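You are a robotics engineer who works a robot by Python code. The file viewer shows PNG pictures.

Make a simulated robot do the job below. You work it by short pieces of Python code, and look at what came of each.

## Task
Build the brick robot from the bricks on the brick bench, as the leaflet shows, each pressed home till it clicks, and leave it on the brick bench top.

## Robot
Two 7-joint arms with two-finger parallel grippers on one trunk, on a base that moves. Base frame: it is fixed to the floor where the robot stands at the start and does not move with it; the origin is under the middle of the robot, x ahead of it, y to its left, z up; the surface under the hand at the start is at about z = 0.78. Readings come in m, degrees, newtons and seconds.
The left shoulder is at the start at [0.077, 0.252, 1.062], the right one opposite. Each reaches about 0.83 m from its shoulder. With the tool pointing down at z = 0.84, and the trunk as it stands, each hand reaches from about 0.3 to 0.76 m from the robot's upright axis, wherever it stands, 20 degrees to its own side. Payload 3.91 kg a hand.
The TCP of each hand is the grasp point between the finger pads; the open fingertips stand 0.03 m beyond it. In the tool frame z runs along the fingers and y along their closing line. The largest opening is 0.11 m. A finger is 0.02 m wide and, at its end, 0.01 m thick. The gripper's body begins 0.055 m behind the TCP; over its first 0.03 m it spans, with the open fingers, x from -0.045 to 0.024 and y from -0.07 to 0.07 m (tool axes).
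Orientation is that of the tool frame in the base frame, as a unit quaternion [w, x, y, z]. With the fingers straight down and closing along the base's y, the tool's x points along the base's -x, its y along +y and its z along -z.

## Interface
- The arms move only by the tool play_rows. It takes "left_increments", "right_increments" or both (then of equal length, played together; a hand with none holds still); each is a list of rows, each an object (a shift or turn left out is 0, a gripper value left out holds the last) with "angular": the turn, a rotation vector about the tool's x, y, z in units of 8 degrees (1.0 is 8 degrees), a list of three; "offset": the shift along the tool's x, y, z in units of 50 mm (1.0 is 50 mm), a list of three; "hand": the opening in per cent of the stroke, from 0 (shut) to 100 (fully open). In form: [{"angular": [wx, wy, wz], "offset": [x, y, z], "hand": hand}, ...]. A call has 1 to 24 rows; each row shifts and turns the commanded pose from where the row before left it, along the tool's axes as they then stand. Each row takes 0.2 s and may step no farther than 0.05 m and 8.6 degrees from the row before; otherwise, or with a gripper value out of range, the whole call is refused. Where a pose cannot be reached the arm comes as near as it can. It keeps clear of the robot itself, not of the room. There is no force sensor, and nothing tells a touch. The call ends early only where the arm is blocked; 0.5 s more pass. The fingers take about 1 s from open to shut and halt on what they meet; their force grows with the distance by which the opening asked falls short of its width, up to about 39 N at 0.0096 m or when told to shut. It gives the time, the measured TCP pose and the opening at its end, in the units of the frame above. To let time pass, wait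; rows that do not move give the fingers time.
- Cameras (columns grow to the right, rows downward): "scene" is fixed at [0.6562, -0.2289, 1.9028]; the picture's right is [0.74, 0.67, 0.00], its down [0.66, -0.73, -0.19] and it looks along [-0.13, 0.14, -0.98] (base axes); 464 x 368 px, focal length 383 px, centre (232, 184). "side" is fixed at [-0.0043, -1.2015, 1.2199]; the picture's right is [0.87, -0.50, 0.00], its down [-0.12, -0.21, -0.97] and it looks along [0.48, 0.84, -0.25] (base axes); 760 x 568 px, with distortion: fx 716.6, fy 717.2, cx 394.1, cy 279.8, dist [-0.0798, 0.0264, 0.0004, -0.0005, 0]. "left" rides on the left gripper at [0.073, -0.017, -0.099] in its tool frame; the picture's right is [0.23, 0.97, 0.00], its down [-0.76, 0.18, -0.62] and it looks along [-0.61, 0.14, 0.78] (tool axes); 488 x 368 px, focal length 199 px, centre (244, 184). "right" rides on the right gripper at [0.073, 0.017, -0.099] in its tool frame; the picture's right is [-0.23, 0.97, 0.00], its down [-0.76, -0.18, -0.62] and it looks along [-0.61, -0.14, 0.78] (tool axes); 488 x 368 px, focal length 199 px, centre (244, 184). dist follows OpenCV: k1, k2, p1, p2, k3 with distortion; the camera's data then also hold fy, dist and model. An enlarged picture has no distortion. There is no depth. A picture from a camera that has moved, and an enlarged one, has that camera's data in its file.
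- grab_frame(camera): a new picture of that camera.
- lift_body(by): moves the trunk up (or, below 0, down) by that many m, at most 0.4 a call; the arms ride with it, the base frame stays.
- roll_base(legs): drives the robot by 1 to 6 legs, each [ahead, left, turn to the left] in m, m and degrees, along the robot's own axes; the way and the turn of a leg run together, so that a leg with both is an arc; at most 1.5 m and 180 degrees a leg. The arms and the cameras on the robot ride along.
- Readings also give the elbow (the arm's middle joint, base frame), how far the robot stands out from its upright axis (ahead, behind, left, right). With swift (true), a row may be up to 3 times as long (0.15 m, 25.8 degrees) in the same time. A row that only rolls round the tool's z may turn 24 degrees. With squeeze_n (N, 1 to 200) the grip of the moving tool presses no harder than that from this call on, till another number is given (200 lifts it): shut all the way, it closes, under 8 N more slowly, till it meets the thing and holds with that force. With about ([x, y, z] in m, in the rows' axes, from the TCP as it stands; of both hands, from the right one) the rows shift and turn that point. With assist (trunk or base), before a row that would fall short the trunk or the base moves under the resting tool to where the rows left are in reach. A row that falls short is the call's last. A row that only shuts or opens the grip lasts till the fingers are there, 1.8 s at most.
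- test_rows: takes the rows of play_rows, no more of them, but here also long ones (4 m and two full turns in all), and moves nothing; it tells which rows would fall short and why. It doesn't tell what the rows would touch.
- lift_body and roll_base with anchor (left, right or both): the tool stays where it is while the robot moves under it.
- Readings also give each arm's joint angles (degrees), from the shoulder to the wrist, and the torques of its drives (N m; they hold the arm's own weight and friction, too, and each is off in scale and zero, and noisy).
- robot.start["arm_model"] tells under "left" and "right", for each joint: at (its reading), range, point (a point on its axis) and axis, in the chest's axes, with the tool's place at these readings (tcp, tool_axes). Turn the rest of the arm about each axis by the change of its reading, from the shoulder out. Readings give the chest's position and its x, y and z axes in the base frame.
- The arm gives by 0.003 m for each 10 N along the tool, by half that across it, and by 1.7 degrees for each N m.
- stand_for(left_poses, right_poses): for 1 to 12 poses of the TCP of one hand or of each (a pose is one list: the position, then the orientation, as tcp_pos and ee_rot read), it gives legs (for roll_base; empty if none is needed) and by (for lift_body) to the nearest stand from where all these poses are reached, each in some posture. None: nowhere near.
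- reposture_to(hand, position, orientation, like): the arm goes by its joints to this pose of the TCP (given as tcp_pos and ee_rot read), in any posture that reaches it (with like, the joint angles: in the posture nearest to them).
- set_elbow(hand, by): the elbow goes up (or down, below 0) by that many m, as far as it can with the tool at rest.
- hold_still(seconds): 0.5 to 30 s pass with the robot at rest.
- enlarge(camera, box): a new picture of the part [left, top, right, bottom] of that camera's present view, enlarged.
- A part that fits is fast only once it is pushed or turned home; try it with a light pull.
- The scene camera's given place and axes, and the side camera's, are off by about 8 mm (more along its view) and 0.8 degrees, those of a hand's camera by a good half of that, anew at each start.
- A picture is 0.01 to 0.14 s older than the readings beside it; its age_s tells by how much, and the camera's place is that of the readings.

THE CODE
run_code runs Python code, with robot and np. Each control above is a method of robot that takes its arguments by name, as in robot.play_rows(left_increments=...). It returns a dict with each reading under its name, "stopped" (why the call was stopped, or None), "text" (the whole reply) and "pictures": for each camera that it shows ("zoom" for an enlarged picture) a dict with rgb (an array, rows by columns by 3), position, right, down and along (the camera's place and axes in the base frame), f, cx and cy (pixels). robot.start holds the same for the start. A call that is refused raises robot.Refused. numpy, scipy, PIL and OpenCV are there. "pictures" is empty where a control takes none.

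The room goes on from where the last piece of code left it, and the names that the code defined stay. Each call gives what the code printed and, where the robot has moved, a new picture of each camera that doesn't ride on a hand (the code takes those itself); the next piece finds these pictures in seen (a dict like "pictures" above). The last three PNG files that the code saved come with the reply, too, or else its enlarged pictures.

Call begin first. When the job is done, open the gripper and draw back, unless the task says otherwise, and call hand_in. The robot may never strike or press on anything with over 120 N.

Request:
begin()

```text
The code runs in /workdir/runs/start0.
time: 0.0
left_tcp_pos: [0.4882, 0.0977, 1.0137]
left_ee_rot: [0.0, -0.001, 1.0, 0.0]
left_opening: 0.11
left_joint angles: [129.8, 26.3, -75.3, 99.2, -80.1, 106.6, -104.7]
left_joint torques: [11.32, -0.75, 7.42, -3.15, 0.15, -0.09, 0.11]
left_elbow: [0.3839, 0.3732, 1.1066]
right_tcp_pos: [0.4285, -0.3174, 1.0271]
right_ee_rot: [0.0, 0.0, 1.0, 0.0]
right_opening: 0.1097
right_joint angles: [10.0, 128.5, 33.2, 116.3, 124.1, -79.4, 41.6]
right_joint torques: [12.68, 6.49, 10.34, -1.45, 0.12, 0.08, 0.05]
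right_elbow: [0.1839, -0.5016, 1.2577]
trunk travel left (down, up): [-0.325, 0.189]
robot x, y, heading: [-0.0022, 0.0031, 0.0]
stands out: [0.533, 0.311, 0.442, 0.583]
chest position: [0.0592, 0.0005, 1.0724]
chest axes: [[0.8457, 0.0, -0.5337], [0.0, 1.0, 0.0], [0.5337, 0.0, 0.8457]]
at 0 s; pictures: scene, side
```

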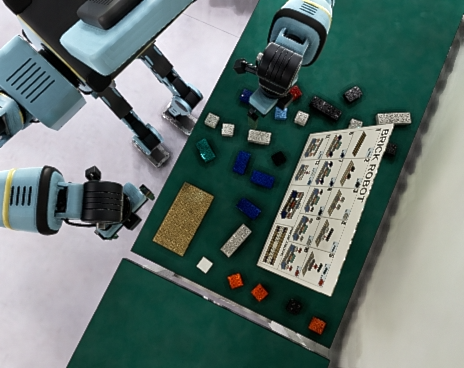

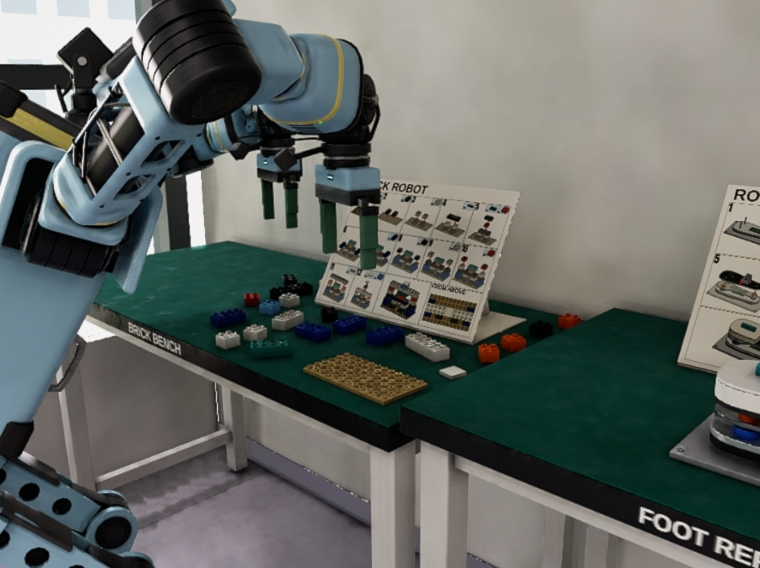

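```python
from PIL import Image
print(robot.start.keys())
print(robot.start["arm_model"])
def sv(p,name):
    Image.fromarray(np.asarray(p['rgb']).astype(np.uint8)).save(name)
r=robot.enlarge(camera="side",box=[310,170,530,345])
print(r['text']); print({k:(v if k!='rgb' else v.shape) for k,v in r['pictures']['zoom'].items()})
sv(r['pictures']['zoom'],'a.png')
r=robot.enlarge(camera="scene",box=[250,110,410,305])
sv(r['pictures']['zoom'],'b.png')
r=robot.enlarge(camera="scene",box=[140,70,420,345])
sv(r['pictures']['zoom'],'c.png')
```

```text
dict_keys(['stopped', 'text', 'time', 'left_tcp_pos', 'left_ee_rot', 'left_opening', 'left_joint angles', 'left_joint torques', 'left_elbow', 'right_tcp_pos', 'right_ee_rot', 'right_opening', 'right_joint angles', 'right_joint torques', 'right_elbow', 'trunk travel left (down, up)', 'robot x, y, heading', 'stands out', 'chest position', 'chest axes', 'pictures', 'arm_model'])
{'left': {'at': [129.76, 26.27, -75.27, 99.19, -80.09, 106.59, -104.74], 'range': [[-66.0, 170.0], [-23.0, 147.0], [-147.0, 147.0], [2.0, 144.0], [-164.0, 164.0], [-115.0, 115.0], [-172.0, 172.0]], 'point': [[0.02, 0.182, 0.0], [0.02, 0.252, 0.0], [0.0888, 0.2962, 0.0573], [0.2544, 0.3733, 0.2049], [0.2809, 0.2912, 0.2607], [0.2923, 0.0976, 0.3384], [0.3216, 0.0976, 0.2918]], 'axis': [[0.0, -1.0, 0.0], [-0.6396, 0.0, 0.7687], [-0.6893, -0.4427, -0.5735], [0.7051, -0.228, -0.6714], [-0.0542, 0.9268, -0.3717], [0.8178, 0.2548, 0.516], [-0.5336, 0.0, 0.8457]], 'slides': [False, False, False, False, False, False, False], 'tcp': [0.3936, 0.0976, 0.1777], 'tool_axes': [[-0.8457, -0.0005, -0.5336], [-0.0004, 1.0, -0.0003], [0.5336, 0.0, -0.8457]]}, 'right': {'at': [10.0, 128.5, 33.21, 116.29, 124.11, -79.41, 41.59], 'range': [[-66.0, 170.0], [-23.0, 147.0], [-147.0,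 147.0], [2.0, 144.0], [-164.0, 164.0], [-115.0, 115.0], [-172.0, 172.0]], 'point': [[0.02, -0.182, 0.0], [0.02, -0.252, 0.0], [0.0092, -0.3301, 0.0612], [0.0065, -0.5022, 0.221], [0.0843, -0.4546, 0.2684], [0.2347, -0.3184, 0.318], [0.2641, -0.3184, 0.2715]], 'axis': [[0.0, -1.0, 0.0], [-0.9848, 0.0, -0.1737], [-0.1081, -0.7826, 0.613], [-0.6532, 0.5208, 0.5497], [0.7198, 0.6523, 0.2374], [0.5609, -0.748, 0.3549], [0.5343, -0.0004, -0.8453]], 'slides': [False, False, False, False, False, False, False], 'tcp': [0.3362, -0.3184, 0.1574], 'tool_axes': [[-0.8453, 0.0002, -0.5343], [0.0004, 1.0, -0.0002], [0.5343, -0.0004, -0.8453]]}}
3.23 times; it has an f, cx and cy of its own
{'position': array([-0.0043, -1.2015,  1.2199]), 'right': array([ 0.8663, -0.4995,  0.    ]), 'down': array([-0.1237, -0.2145, -0.9689]), 'along': array([ 0.484 ,  0.8393, -0.2475]), 'f': 2317.9, 'cx': 295.4, 'cy': 356.7, 'age_s': 0.051, 'rgb': (568, 760, 3)}
at 0 s; pictures: a.png, b.png, c.png
```

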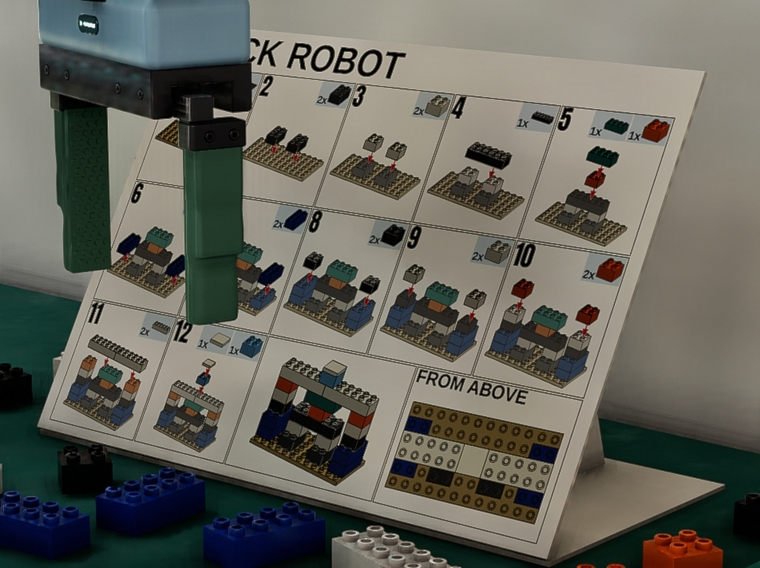

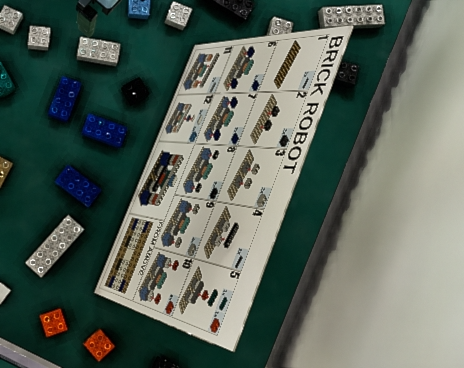

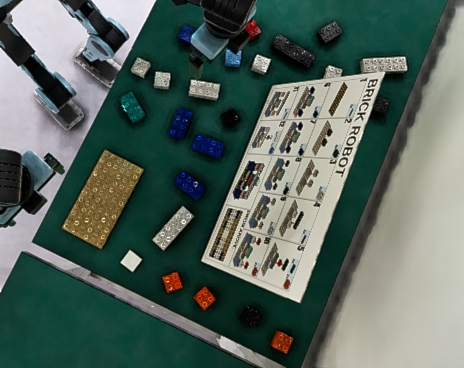

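```python
def zoom(cam,box,name=None,scale=1):
    r=robot.enlarge(camera=cam,box=list(box))
    p=r['pictures']['zoom']
    if name:
        im=Image.fromarray(np.asarray(p['rgb']).astype(np.uint8))
        if scale!=1: im=im.resize((int(im.width*scale),int(im.height*scale)),Image.LANCZOS)
        im.save(name)
    return p
zoom('side',[365,255,492,350],'a.png',1.5)
r=robot.grab_frame(camera='left'); print(r['text']); 
print({k:(v if k!='rgb' else v.shape) for k,v in r['pictures']['left'].items()})
Image.fromarray(r['pictures']['left']['rgb']).resize((976,736),Image.LANCZOS).save('b.png')
r=robot.grab_frame(camera='right'); 
Image.fromarray(r['pictures']['right']['rgb']).resize((976,736),Image.LANCZOS).save('c.png')
```

```text
taken
{'position': array([0.4162, 0.0807, 1.1122]), 'right': array([-0.2269,  0.9739, -0.0025]), 'down': array([0.7615, 0.1789, 0.6229]), 'along': array([ 0.6072,  0.1395, -0.7822]), 'f': 199.1, 'cx': 244.0, 'cy': 184.0, 'age_s': 0.054, 'rgb': (368, 488, 3)}
at 0 s; pictures: a.png, b.png, c.png
```

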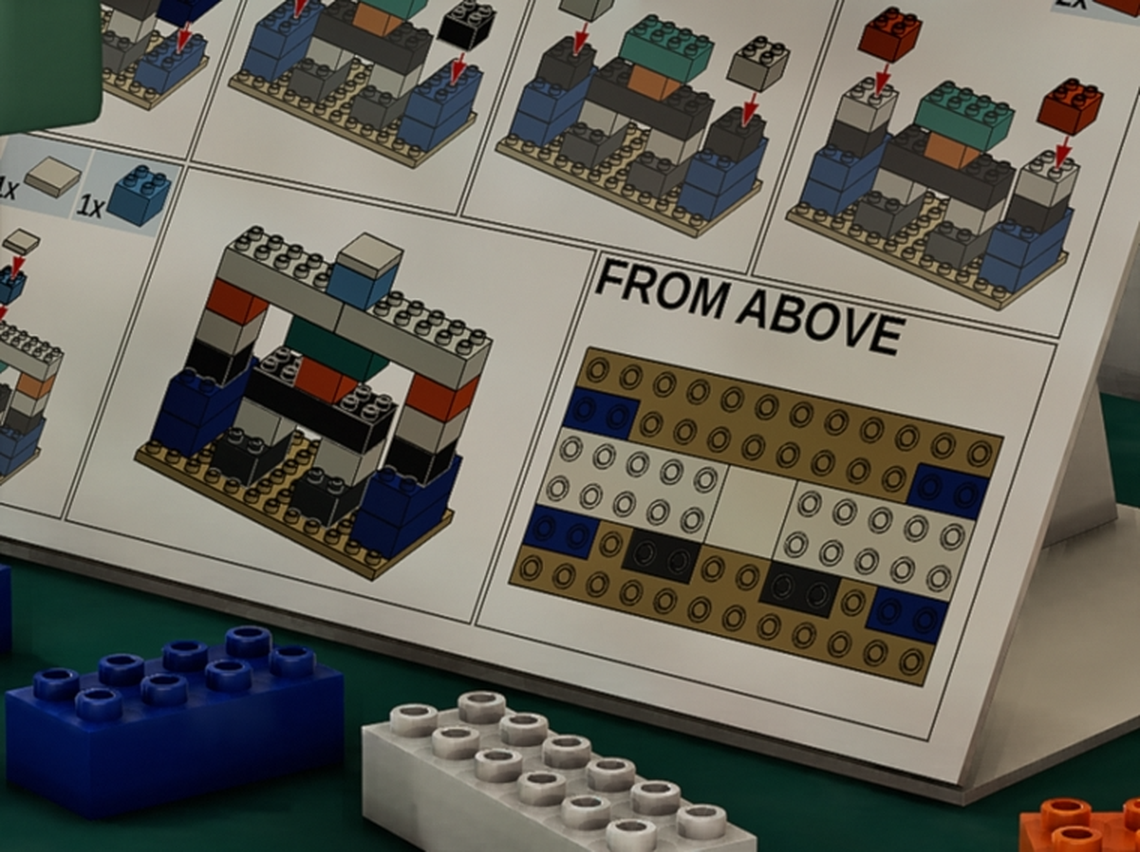

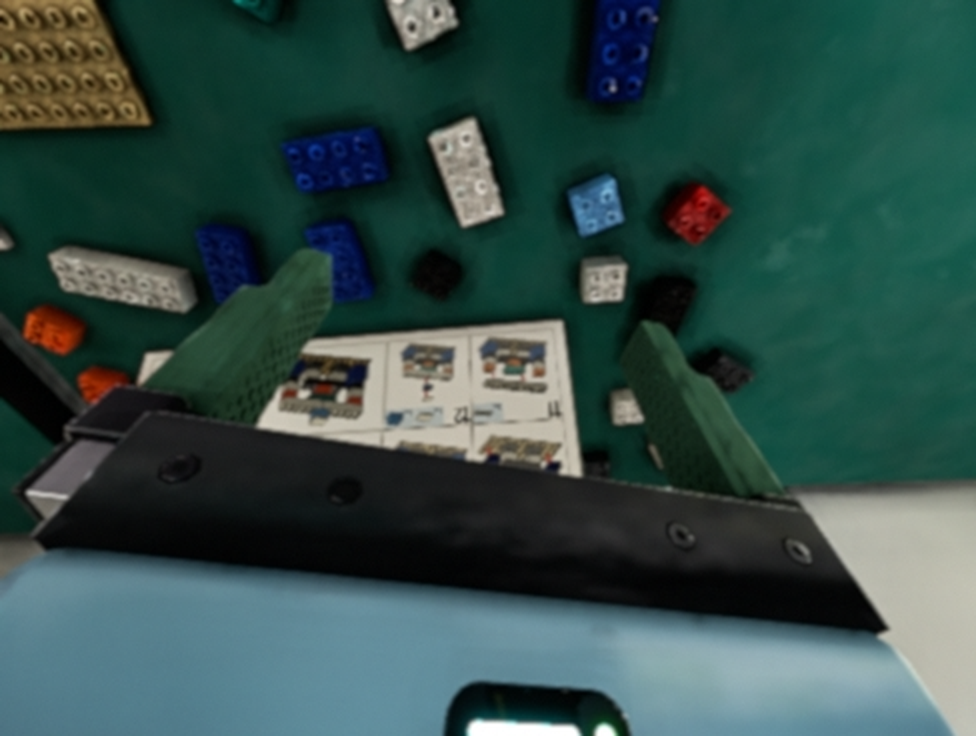

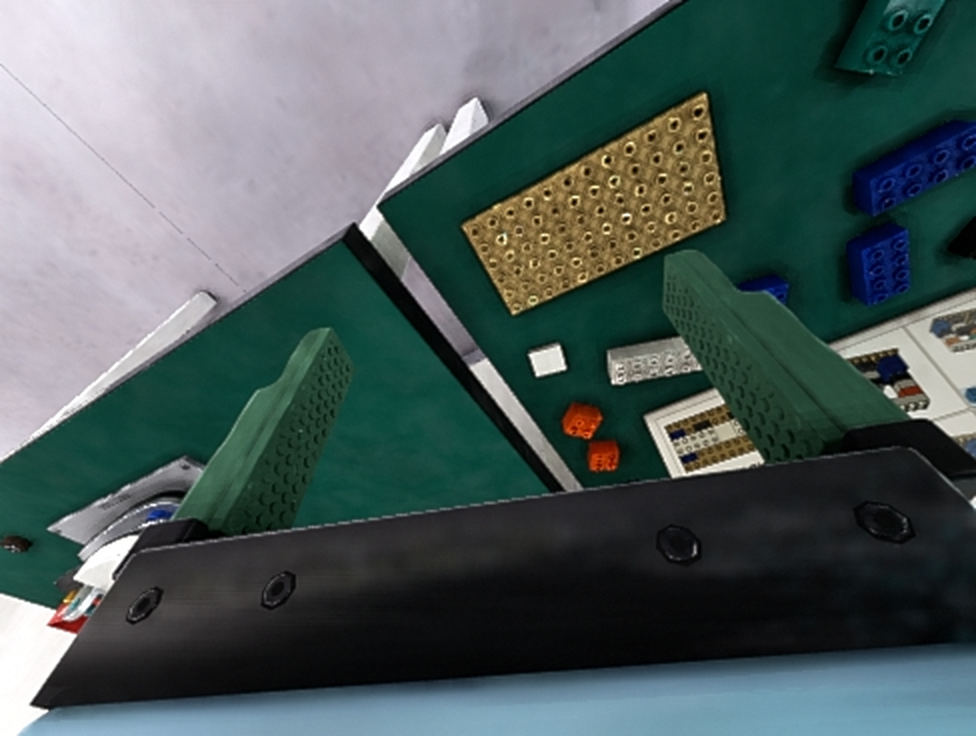

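```python
from scipy.spatial.transform import Rotation as Rot
import cv2, time
def q2R(q): return Rot.from_quat([q[1],q[2],q[3],q[0]]).as_matrix()
def R2q(R):
    q=Rot.from_matrix(R).as_quat(); return [float(q[3]),float(q[0]),float(q[1]),float(q[2])]
S={'last':robot.start}
def upd(r):
    if 'left_tcp_pos' in r: S['last']=r
    return r
def pose(h):
    r=S['last']; return np.array(r[h+'_tcp_pos'],float), q2R(r[h+'_ee_rot'])
def Rz(a): return Rot.from_euler('z',a,degrees=True).as_matrix()
R0=np.array([[-1,0,0],[0,1,0],[0,0,-1.]])
def Rdown(yaw): return Rz(yaw)@R0
def mkrows(p0,Ra,p1,Rb,step=0.045,ang=8.0,hand=None,n=None):
    rv=Rot.from_matrix(Ra.T@Rb).as_rotvec()
    d=np.array(p1)-p0
    if n is None: n=max(1,int(np.ceil(np.linalg.norm(d)/step-1e-9)),int(np.ceil(np.degrees(np.linalg.norm(rv))/ang-1e-9)))
    rows=[];R=Ra.copy()
    for i in range(n):
        row={'offset':(R.T@d/n/0.05).tolist(),'angular':(np.degrees(rv)/n/8).tolist()}
        if hand is not None: row['hand']=hand
        rows.append(row); R=R@Rot.from_rotvec(rv/n).as_matrix()
    return rows
p,R=pose('right')
rows=mkrows(p,R,p+[0,0,0.13],R)
r=upd(robot.play_rows(right_increments=rows)); print(r['text'])
zoom('side',[325,175,452,270],'a.png',1.5)
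zoom('side',[405,175,532,270],'b.png',1.5)
zoom('side',[305,230,432,325],'c.png',1.5)
```

```text
time: 1.2
left_tcp_pos: [0.4883, 0.0974, 1.0136]
left_ee_rot: [0.0, -0.001, 1.0, 0.0]
left_opening: 0.11
left_joint angles: [129.8, 26.3, -75.3, 99.2, -80.1, 106.6, -104.7]
left_joint torques: [11.22, -0.64, 7.51, -3.14, 0.21, -0.05, 0.12]
left_elbow: [0.3839, 0.3732, 1.1066]
right_tcp_pos: [0.4282, -0.3182, 1.1571]
right_ee_rot: [0.0, 0.0, 1.0, 0.0]
right_opening: 0.1097
right_joint angles: [16.3, 135.0, 39.6, 100.2, 135.4, -95.6, 34.8]
right_joint torques: [11.72, 6.12, 8.88, -2.2, 0.0, 0.24, 0.15]
right_elbow: [0.1664, -0.4754, 1.2943]
right joints allow a turn about the tool's z of: [140.0, -220.0]
trunk travel left (down, up): [-0.325, 0.189]
robot x, y, heading: [-0.0022, 0.0031, 0.0]
stands out: [0.533, 0.311, 0.442, 0.555]
chest position: [0.0593, 0.0003, 1.0724]
chest axes: [[0.8456, 0.0001, -0.5338], [0.0, 1.0, 0.0002], [0.5338, -0.0002, 0.8456]]
at 1 s; pictures: scene, side, a.png, b.png, c.png
```

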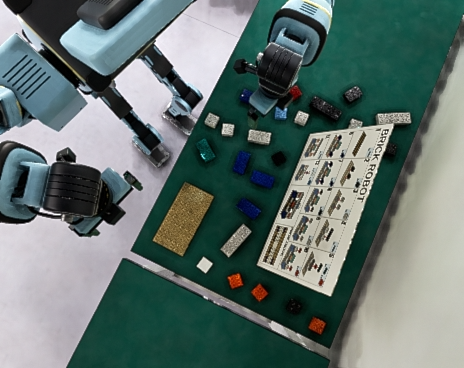

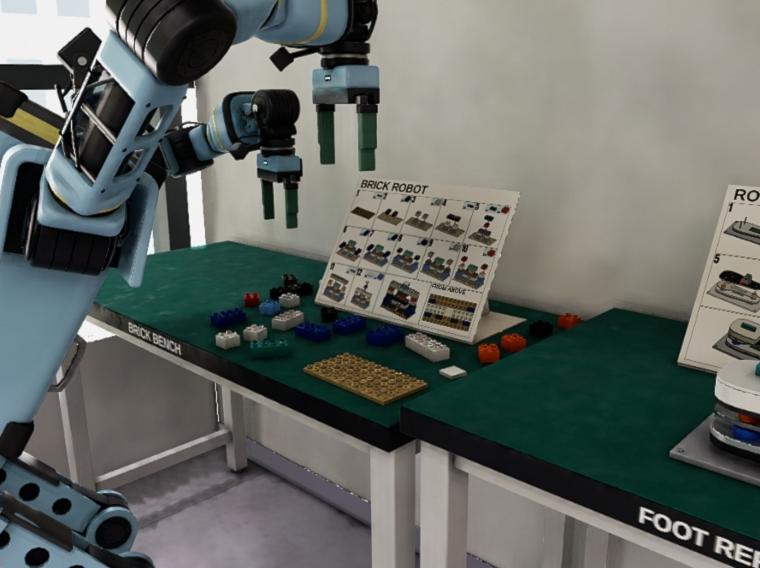

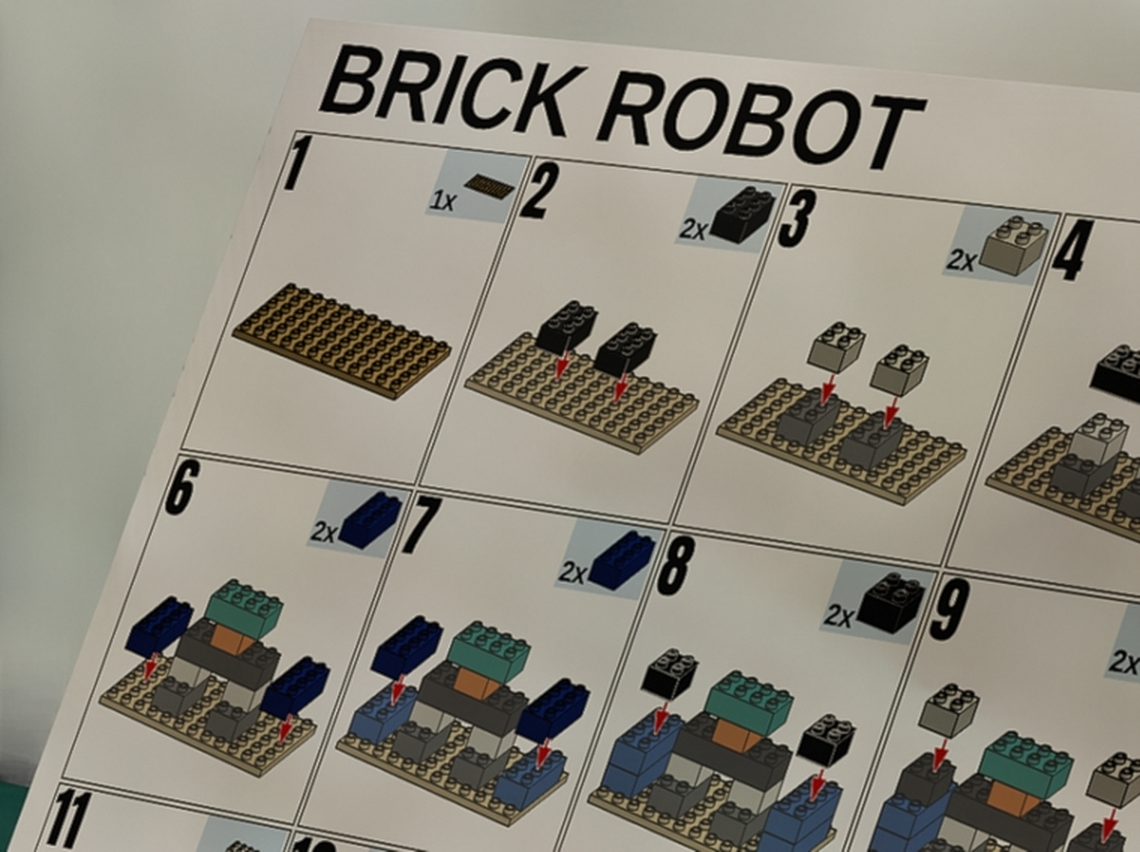

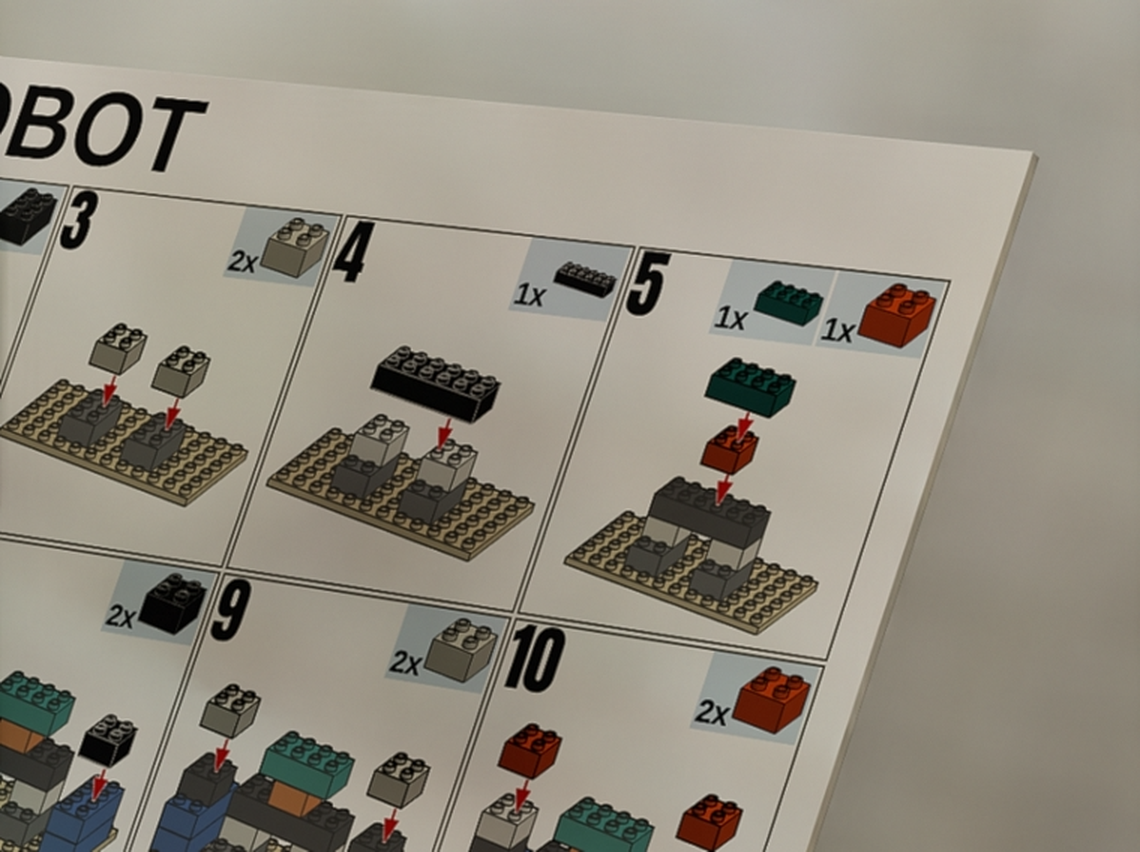

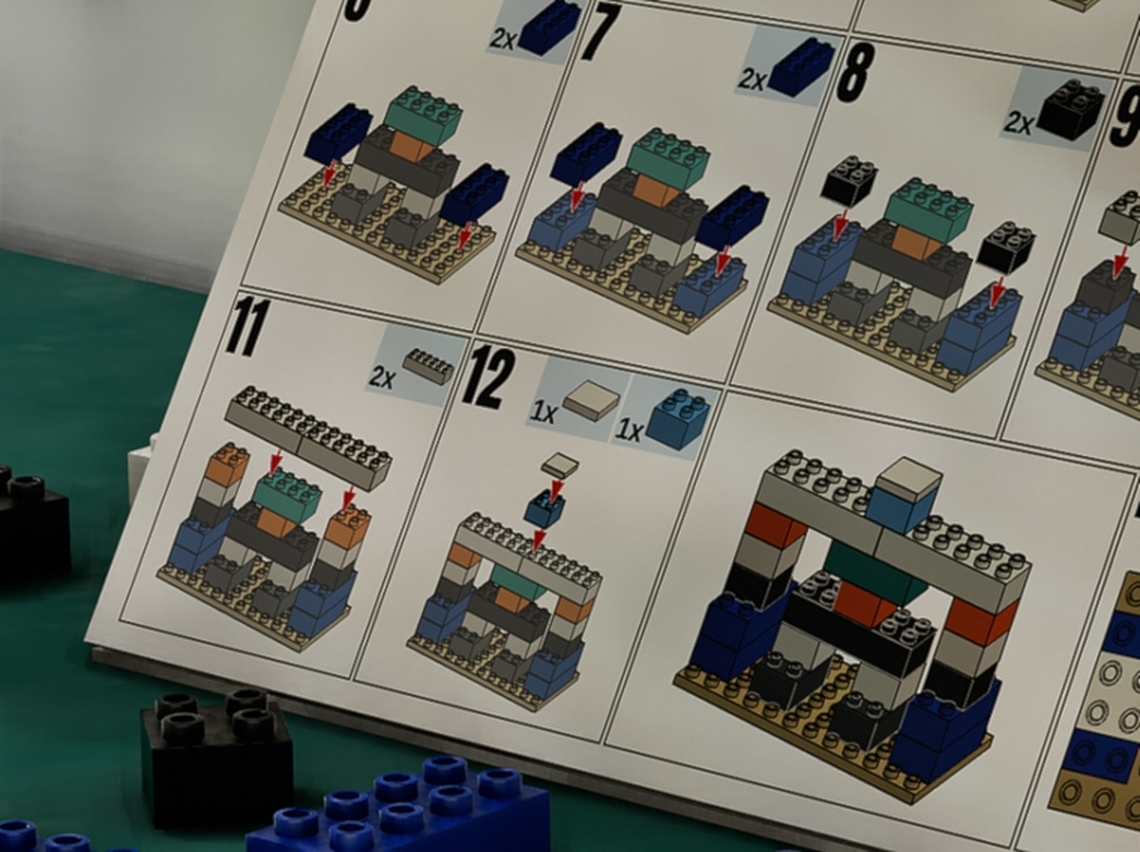

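```python
p,R=pose('left')
rows=mkrows(p,R,np.array([0.36,0.30,1.12]),R)
t=robot.test_rows(left_increments=rows); print(t['text'])
r=upd(robot.play_rows(left_increments=rows)); print(r['text'])
def camRt(p): return np.array([p['right'],p['down'],p['along']],float), np.array(p['position'],float)
def proj(p,X):
    Rc,c=camRt(p); Y=(np.asarray(X,float)-c)@Rc.T
    return np.stack([p['f']*Y[...,0]/Y[...,2]+p['cx'],p['f']*Y[...,1]/Y[...,2]+p['cy']],-1)
def back(p,uv,z):
    Rc,c=camRt(p); uv=np.asarray(uv,float)
    d=np.stack([(uv[...,0]-p['cx'])/p['f'],(uv[...,1]-p['cy'])/p['f'],np.ones(uv.shape[:-1])],-1)@Rc
    t=(z-c[2])/d[...,2]
    return c+d*t[...,None]
def ortho(pics,x0,x1,y0,y1,z,res):
    # image up = +x, image left = +y
    xs=np.arange(x1,x0,-res); ys=np.arange(y1,y0,-res)
    X=np.stack([xs[:,None]+0*ys[None,:],0*xs[:,None]+ys[None,:],np.full((len(xs),len(ys)),z)],-1)
    out=np.zeros(X.shape,np.uint8)
    for p in pics:
        uv=proj(p,X).astype(np.float32); H,W=p['rgb'].shape[:2]
        im=cv2.remap(np.ascontiguousarray(p['rgb']),uv[...,0]-0.5,uv[...,1]-0.5,cv2.INTER_CUBIC)
        m=(uv[...,0]>2)&(uv[...,0]<W-2)&(uv[...,1]>2)&(uv[...,1]<H-2)
        out[m]=im[m]
    return out
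def scene_tiles():
    pics=[]
    for u in range(130,440,74):
        for v in range(40,350,58):
            pics.append(zoom('scene',[u,v,min(u+78,464),min(v+62,368)]))
    return pics
tiles=scene_tiles()
def grid(im,x1,y1,res,step=0.05):
    im=im.copy();H,W=im.shape[:2]
    for x in np.arange(np.floor(x1/step)*step,x1-H*res,-step):
        v=int(round((x1-x)/res)); cv2.line(im,(0,v),(12,v),(255,255,0),1); cv2.putText(im,'%.2f'%x,(14,v+4),0,0.4,(255,255,0),1)
    for y in np.arange(np.floor(y1/step)*step,y1-W*res,-step):
        u=int(round((y1-y)/res)); cv2.line(im,(u,H-12),(u,H),(255,255,0),1); cv2.putText(im,'%.2f'%y,(u-15,H-15),0,0.4,(255,255,0),1)
    return im
o=ortho(tiles,0.3,1.0,-0.42,0.45,0.80,0.0007)
Image.fromarray(grid(o,1.0,0.45,0.0007)).save('a.png')
```

```text
every row is in reach
time: 2.9
left_tcp_pos: [0.3582, 0.3018, 1.1187]
left_ee_rot: [0.0, 0.001, 1.0, -0.002]
left_opening: 0.11
left_joint angles: [153.9, 63.3, -78.8, 119.2, -55.6, 115.4, -114.7]
left_joint torques: [6.0, -8.05, 5.89, -6.87, 0.01, -0.01, 0.04]
left_elbow: [0.2247, 0.5353, 1.1589]
right_tcp_pos: [0.4278, -0.318, 1.1566]
right_ee_rot: [0.0, 0.0, 1.0, 0.0]
right_opening: 0.1097
right_joint angles: [16.0, 134.8, 39.9, 100.3, 135.1, -95.6, 35.1]
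right_joint torques: [12.35, 6.06, 9.12, -2.46, 0.06, 0.05, 0.1]
right_elbow: [0.1692, -0.4742, 1.297]
left joints allow a turn about the tool's z of: [50.0, -290.0]
trunk travel left (down, up): [-0.325, 0.189]
robot x, y, heading: [-0.0023, 0.0031, 0.0]
stands out: [0.48, 0.312, 0.607, 0.556]
chest position: [0.0597, 0.0004, 1.0738]
chest axes: [[0.8462, -0.0001, -0.5329], [0.0001, 1.0, -0.0001], [0.5329, 0.0, 0.8462]]
at 3 s; pictures: scene, side, a.png
```

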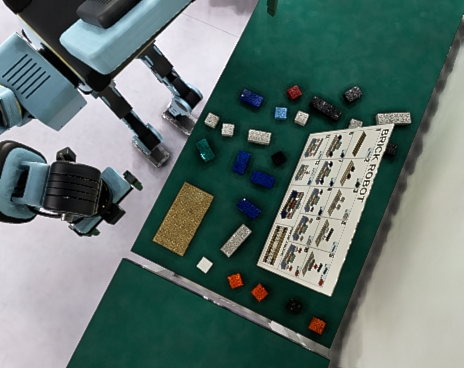

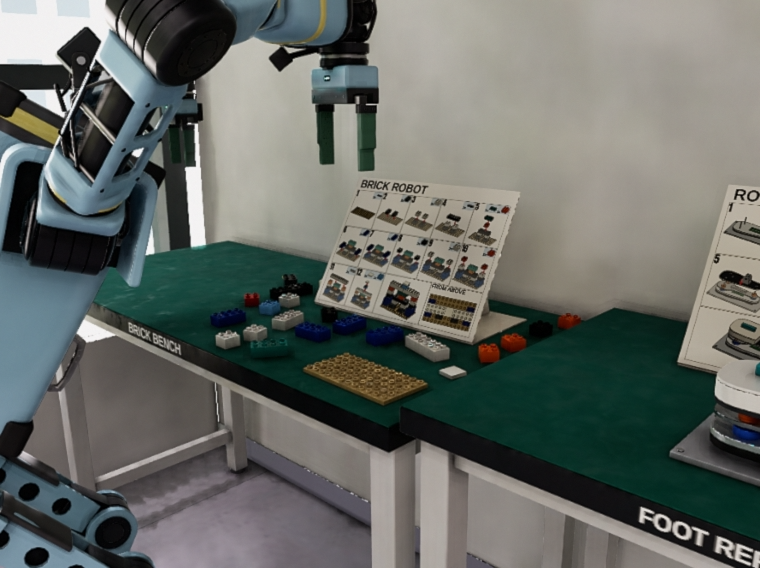

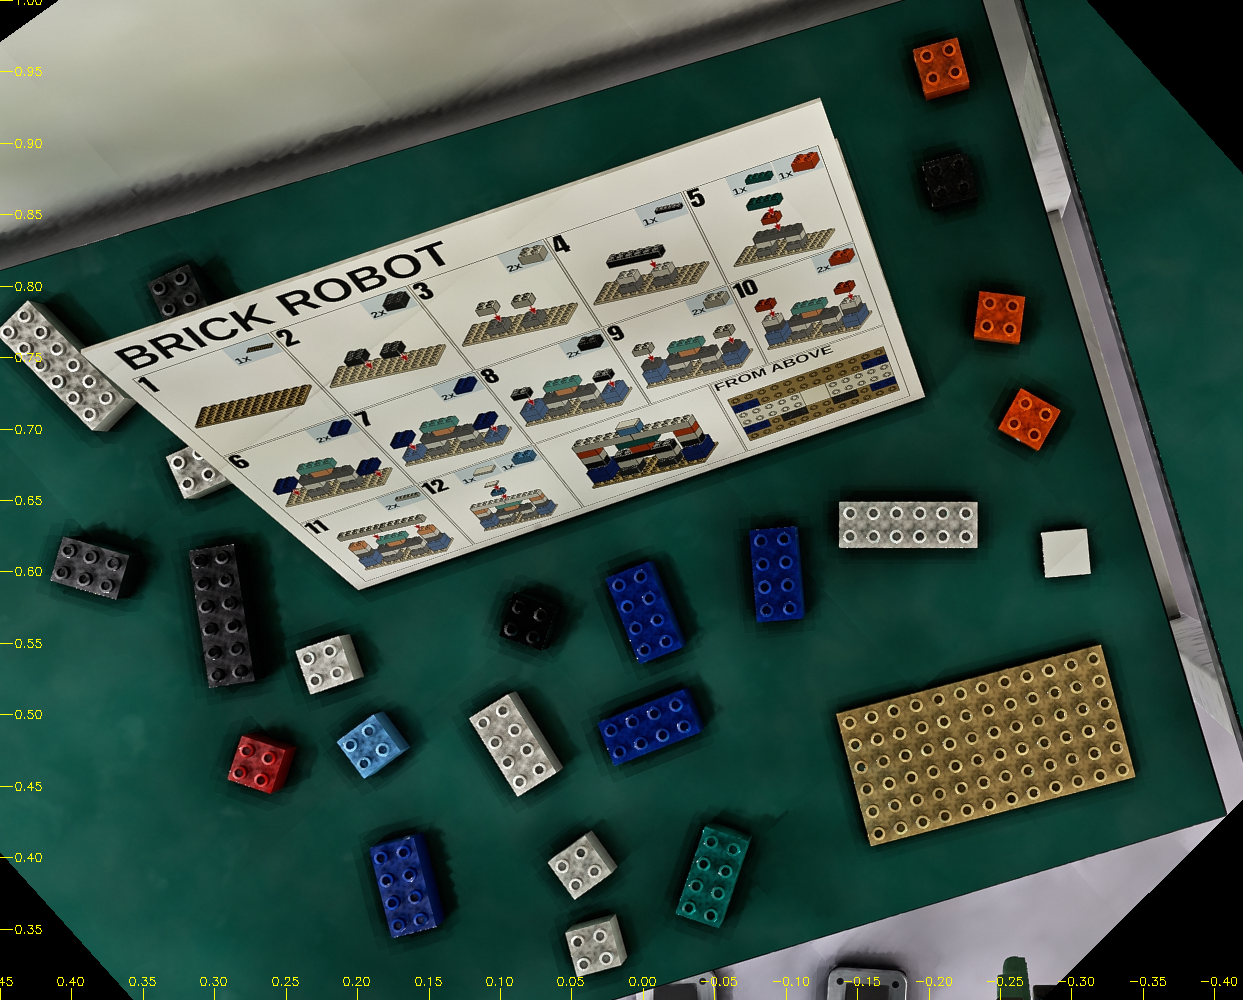

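```python
r=upd(robot.hold_still(seconds=1.0)); print(r['left_tcp_pos'],r['left_ee_rot'],r['right_tcp_pos'],r['right_ee_rot'])
def P(x,y,z,yaw): return [x,y,z]+R2q(Rdown(yaw))
for nm,h,ps in [('orange far','right',[P(0.95,-0.21,0.815,15)]),('black far','right',[P(0.875,-0.215,0.815,15)]),('or2','right',[P(0.78,-0.25,0.815,0)]),('L1','left',[P(0.79,0.32,0.815,20)]),('L2','left',[P(0.75,0.40,0.815,40)]),('R2','right',[P(0.6,0.39,0.815,40)]),('R3','right',[P(0.48,0.19,0.815,40)]),('Lplate','left',[P(0.46,-0.32,0.82,15),P(0.46,-0.32,0.98,15)])]:
    r=robot.stand_for(**{h+'_poses':ps}); print(nm,r['text'])
p,R=pose('right')
rows=mkrows(p,R,np.array([0.48,-0.24,0.92]),Rdown(15))
t=robot.test_rows(right_increments=rows); print(t['text'])
r=upd(robot.play_rows(right_increments=rows)); print(r['text'])
r=upd(robot.hold_still(seconds=1.0)); print(r['right_tcp_pos'],r['right_ee_rot'])
t0=time.time()
r=robot.grab_frame(camera='right'); print(time.time()-t0)
Image.fromarray(r['pictures']['right']['rgb']).resize((976,736),Image.LANCZOS).save('a.png')
t0=time.time()
p=zoom('right',[180,40,302,132],'b.png',2); print(time.time()-t0, {k:(v if k!='rgb' else v.shape) for k,v in p.items()})
```

```text
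[0.3593, 0.3015, 1.1174] [0.0, 0.0, 1.0, -0.001] [0.4283, -0.3182, 1.1566] [0.0, 0.0, 1.0, 0.0]
orange far legs: [[0.3, 0.0, 0.0], [0.0, 0.0, 30.0]]
by: 0.1
black far legs: [[0.225, 0.0, 0.0], [0.0, 0.0, 15.0]]
by: 0.0
or2 legs: [[0.225, 0.0, 0.0]]
by: 0.0
L1 legs: [[0.225, 0.0, 0.0]]
by: 0.0
L2 legs: [[0.225, 0.0, 0.0]]
by: 0.0
R2 legs: [[0.15, 0.225, 0.0], [0.0, 0.0, 15.0]]
by: 0.0
R3 legs: [[0.075, 0.075, 0.0]]
by: 0.0
Lplate legs: [[0.075, -0.225, 0.0]]
by: 0.0
every row is in reach
time: 5.5
left_tcp_pos: [0.3593, 0.3015, 1.1175]
left_ee_rot: [0.0, 0.0, 1.0, -0.001]
left_opening: 0.11
left_joint angles: [153.8, 63.2, -78.8, 119.0, -55.7, 115.6, -114.7]
left_joint torques: [6.06, -7.47, 5.56, -6.4, 0.18, -0.06, 0.07]
left_elbow: [0.222, 0.5367, 1.1592]
right_tcp_pos: [0.4777, -0.2401, 0.9191]
right_ee_rot: [0.002, -0.129, 0.992, 0.0]
right_opening: 0.1097
right_joint angles: [-17.7, 137.5, 46.8, 113.0, 112.4, -67.8, 40.1]
right_joint torques: [18.08, 2.92, 10.2, -0.55, 0.08, 0.2, 0.05]
right_elbow: [0.2892, -0.4597, 1.2129]
right joints allow a turn about the tool's z of: [140.0, -210.0]
trunk travel left (down, up): [-0.325, 0.189]
robot x, y, heading: [-0.0022, 0.0031, 0.0]
stands out: [0.53, 0.311, 0.606, 0.54]
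chest position: [0.06, 0.0003, 1.0739]
chest axes: [[0.8461, -0.0001, -0.5331], [0.0001, 1.0, 0.0], [0.5331, 0.0, 0.8461]]
[0.4778, -0.2405, 0.9192] [0.003, -0.128, 0.992, 0.0]
2.5845093727111816
2.294520378112793 {'position': array([ 0.4012, -0.2413,  1.0186]), 'right': array([-0.0305,  0.9996,  0.0022]), 'down': array([0.7788, 0.0223, 0.627 ]), 'along': array([ 0.6266,  0.0209, -0.7791]), 'f': 796.2, 'cx': 256.0, 'cy': 576.0, 'age_s': 0.022, 'rgb': (368, 488, 3)}
at 6 s; pictures: scene, side, a.png, b.png
```

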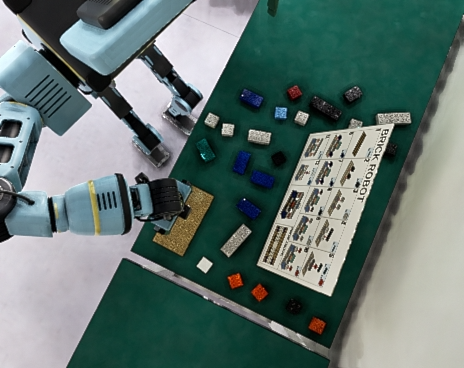

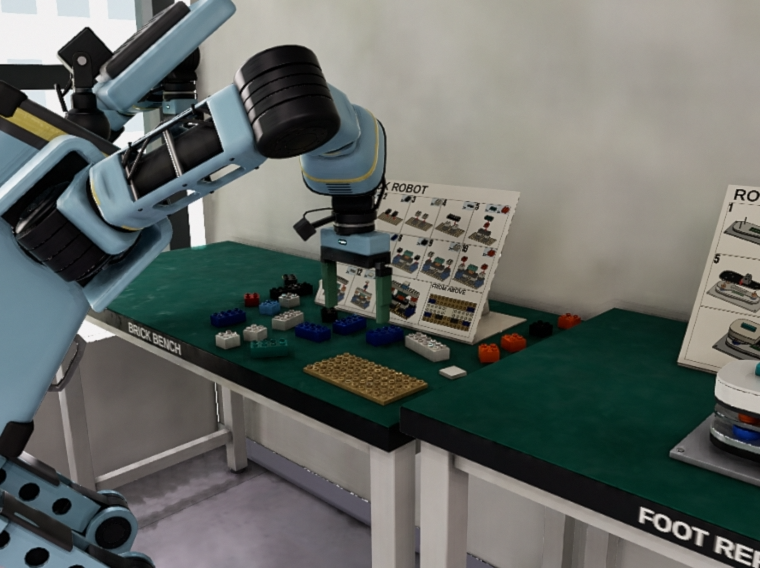

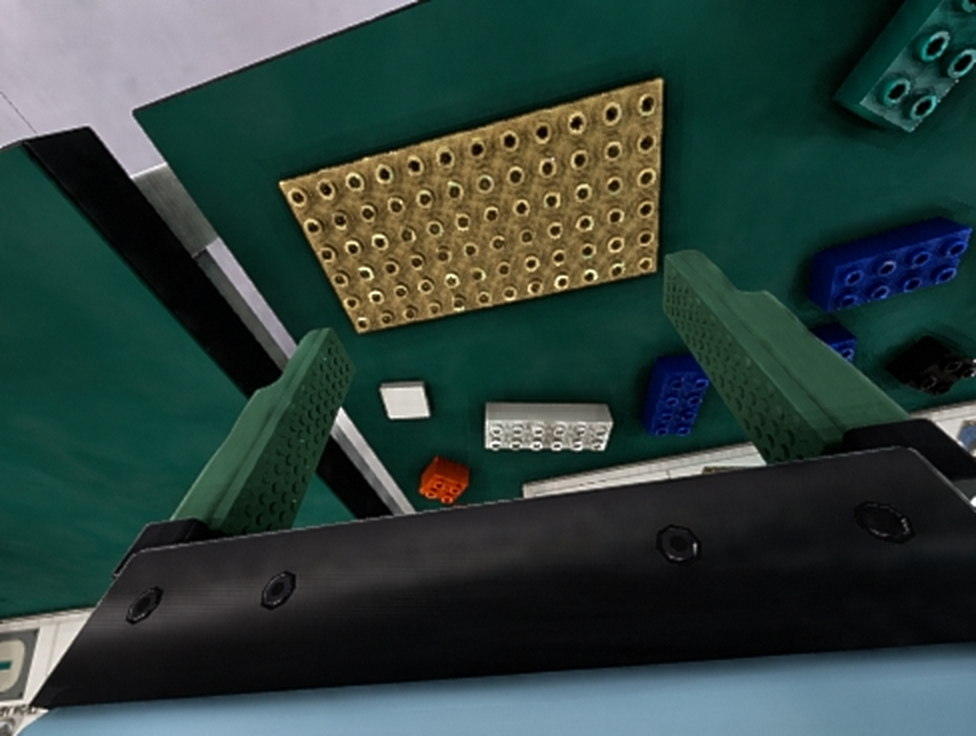

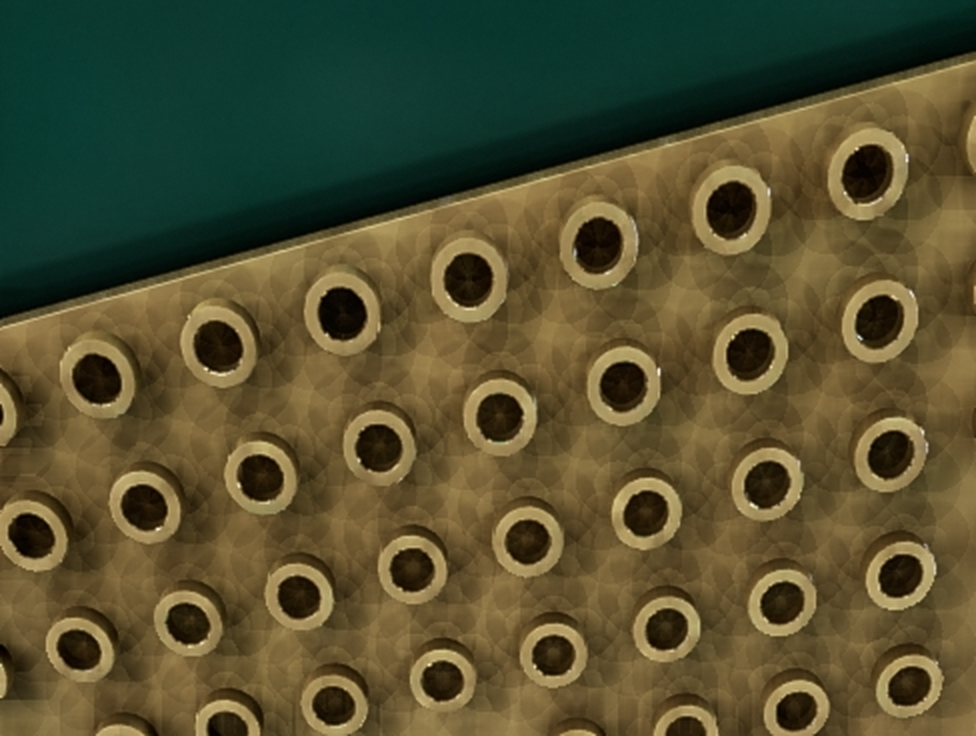

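```python
np.set_printoptions(precision=4,suppress=True,linewidth=150)
def show(h,tag=''):
    p,R=pose(h); e=np.degrees(Rot.from_matrix(R@R0.T).as_rotvec())
    print(tag,'t',S['last']['time'],p*1000,e.round(2),S['last'][h+'_opening'])
def step(h,d,n=1,hand=None):
    p,R=pose(h)
    return upd(robot.play_rows(**{h+'_increments':mkrows(p,R,p+np.array(d),R,n=n,hand=hand)}))
show('right')
for i in range(3):
    r=step('right',[0,0,0]); show('right','zero')
print(r['pictures'].keys())
for d in [[.001,0,0]]*3+[[-.001,0,0]]*3+[[0,.001,0]]*2+[[0,-.001,0]]*2+[[0,0,.001]]*2+[[0,0,-.001]]*2+[[0.02,0,0],[-0.02,0,0]]:
    t0=time.time(); step('right',d); show('right',str(d)+' %.1f'%(time.time()-t0))
```

```text
t 6.5 [ 477.8 -240.5  919.2] [ 0.   -0.34 14.7 ] 0.1097
zero t 6.7 [ 477.8 -240.5  919.1] [ 0.   -0.34 14.7 ] 0.1097
zero t 7.0 [ 477.8 -240.4  919.2] [ 0.   -0.34 14.7 ] 0.1097
zero t 7.3 [ 477.8 -240.4  919.2] [ 0.   -0.34 14.7 ] 0.1097
dict_keys([])
[0.001, 0, 0] 0.5 t 7.7 [ 480.1 -240.1  919.6] [ 0.   -0.34 14.7 ] 0.1097
[0.001, 0, 0] 0.6 t 8.1 [ 481.3 -241.1  919.5] [ 0.   -0.34 14.7 ] 0.1097
[0.001, 0, 0] 0.6 t 8.6 [ 483.5 -240.7  920.1] [ 0.   -0.34 14.7 ] 0.1097
[-0.001, 0, 0] 0.5 t 9.0 [ 481.6 -241.3  920.9] [ 0.   -0.34 14.7 ] 0.1097
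[-0.001, 0, 0] 0.5 t 9.3 [ 481.7 -241.4  920.9] [ 0.   -0.34 14.7 ] 0.1097
[-0.001, 0, 0] 0.5 t 9.7 [ 480.6 -239.2  918.9] [ 0.   -0.34 14.7 ] 0.1097
[0, 0.001, 0] 0.6 t 10.2 [ 479.6 -240.   919.6] [ 0.   -0.34 14.7 ] 0.1097
[0, 0.001, 0] 0.5 t 10.6 [ 479.8 -238.6  919.3] [ 0.   -0.34 14.7 ] 0.1097
[0, -0.001, 0] 0.4 t 10.9 [ 479.8 -238.6  919.2] [ 0.   -0.34 14.7 ] 0.1097
[0, -0.001, 0] 0.5 t 11.3 [ 479.8 -240.9  920.1] [ 0.   -0.34 14.7 ] 0.1097
[0, 0, 0.001] 0.5 t 11.7 [ 480.9 -239.8  920.6] [ 0.   -0.34 14.7 ] 0.1097
[0, 0, 0.001] 0.5 t 12.1 [ 480.3 -241.1  922. ] [ 0.   -0.34 14.7 ] 0.1097
[0, 0, -0.001] 0.6 t 12.6 [ 480.3 -240.9  922.3] [ 0.   -0.34 14.7 ] 0.1097
[0, 0, -0.001] 0.6 t 13.1 [ 481.1 -240.4  919.8] [ 0.   -0.34 14.7 ] 0.1097
[0.02, 0, 0] 0.8 t 13.8 [ 500.7 -241.   919.3] [ 0.   -0.23 14.82] 0.1097
[-0.02, 0, 0] 1.2 t 14.4 [ 478.4 -239.9  919.5] [ 0.11 -0.46 14.93] 0.1097
at 14 s; pictures: scene, side
```

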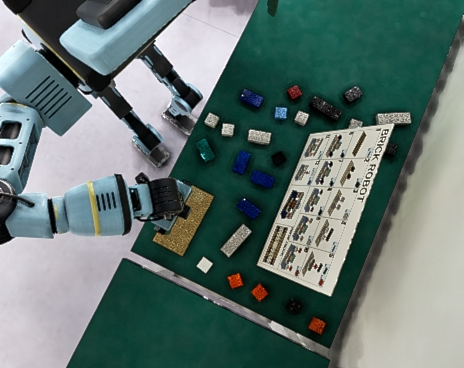

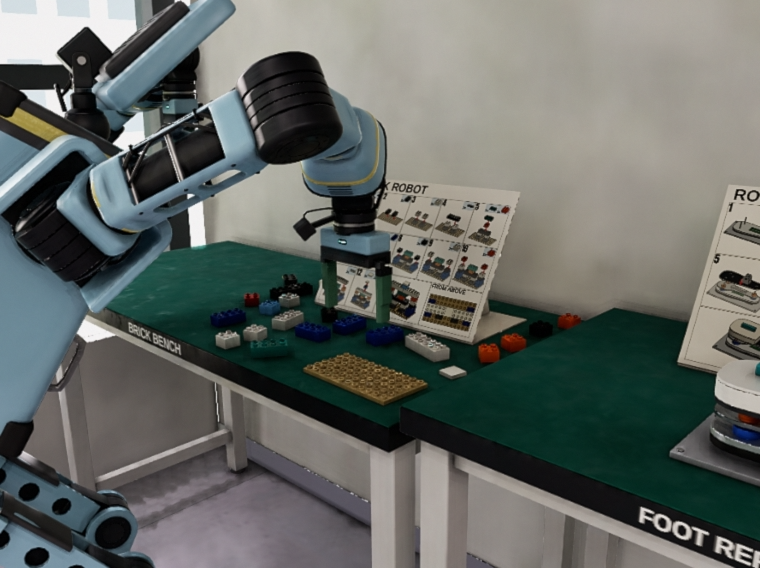

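```python
from scipy.optimize import least_squares
from scipy import ndimage as ndi
PIT=0.016
def Kof(p): return np.array([[p['f'],0,p['cx']],[0,p['f'],p['cy']],[0,0,1.]])
def T_(R,t):
    T=np.eye(4);T[:3,:3]=R;T[:3,3]=t;return T
def inv(T): return T_(T[:3,:3].T,-T[:3,:3].T@T[:3,3])
def ap(T,X): return np.asarray(X,float)@T[:3,:3].T+T[:3,3]
def v2T(v): return T_(Rot.from_rotvec(v[3:6]).as_matrix(),v[:3])
def T2v(T): return np.r_[T[:3,3],Rot.from_matrix(T[:3,:3]).as_rotvec()]
def Tcam(p):
    R=np.array([p['right'],p['down'],p['along']],float).T
    U,_,Vt=np.linalg.svd(R); return T_(U@Vt,np.array(p['position'],float))
def pc(p,Y): return np.stack([p['f']*Y[...,0]/Y[...,2]+p['cx'],p['f']*Y[...,1]/Y[...,2]+p['cy']],-1)
def samp(img,uv,order=1):
    # uv in continuous pixel coords (pixel centre at +0.5)
    c=[uv[...,1]-0.5,uv[...,0]-0.5]
    if img.ndim==2: return ndi.map_coordinates(img,c,order=order,mode='nearest')
    return np.stack([ndi.map_coordinates(img[...,k],c,order=order,mode='nearest') for k in range(img.shape[2])],-1)
def studs(nx,ny): return np.array([[(i-(nx-1)/2)*PIT,(j-(ny-1)/2)*PIT,0] for i in range(nx) for j in range(ny)])
p=zoom('right',[120,20,350,193],'a.png',2)
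g=p['rgb'].astype(float)
print(p['f'],p['cx'],p['cy'])
o=ortho([p],0.39,0.57,-0.36,-0.12,0.79,0.0002)
Image.fromarray(grid(o,0.57,-0.12,0.0002,0.01)).save('b.png')
p0=p
```

```text
422.4 263.1 348.4
at 14 s; pictures: a.png, b.png
```

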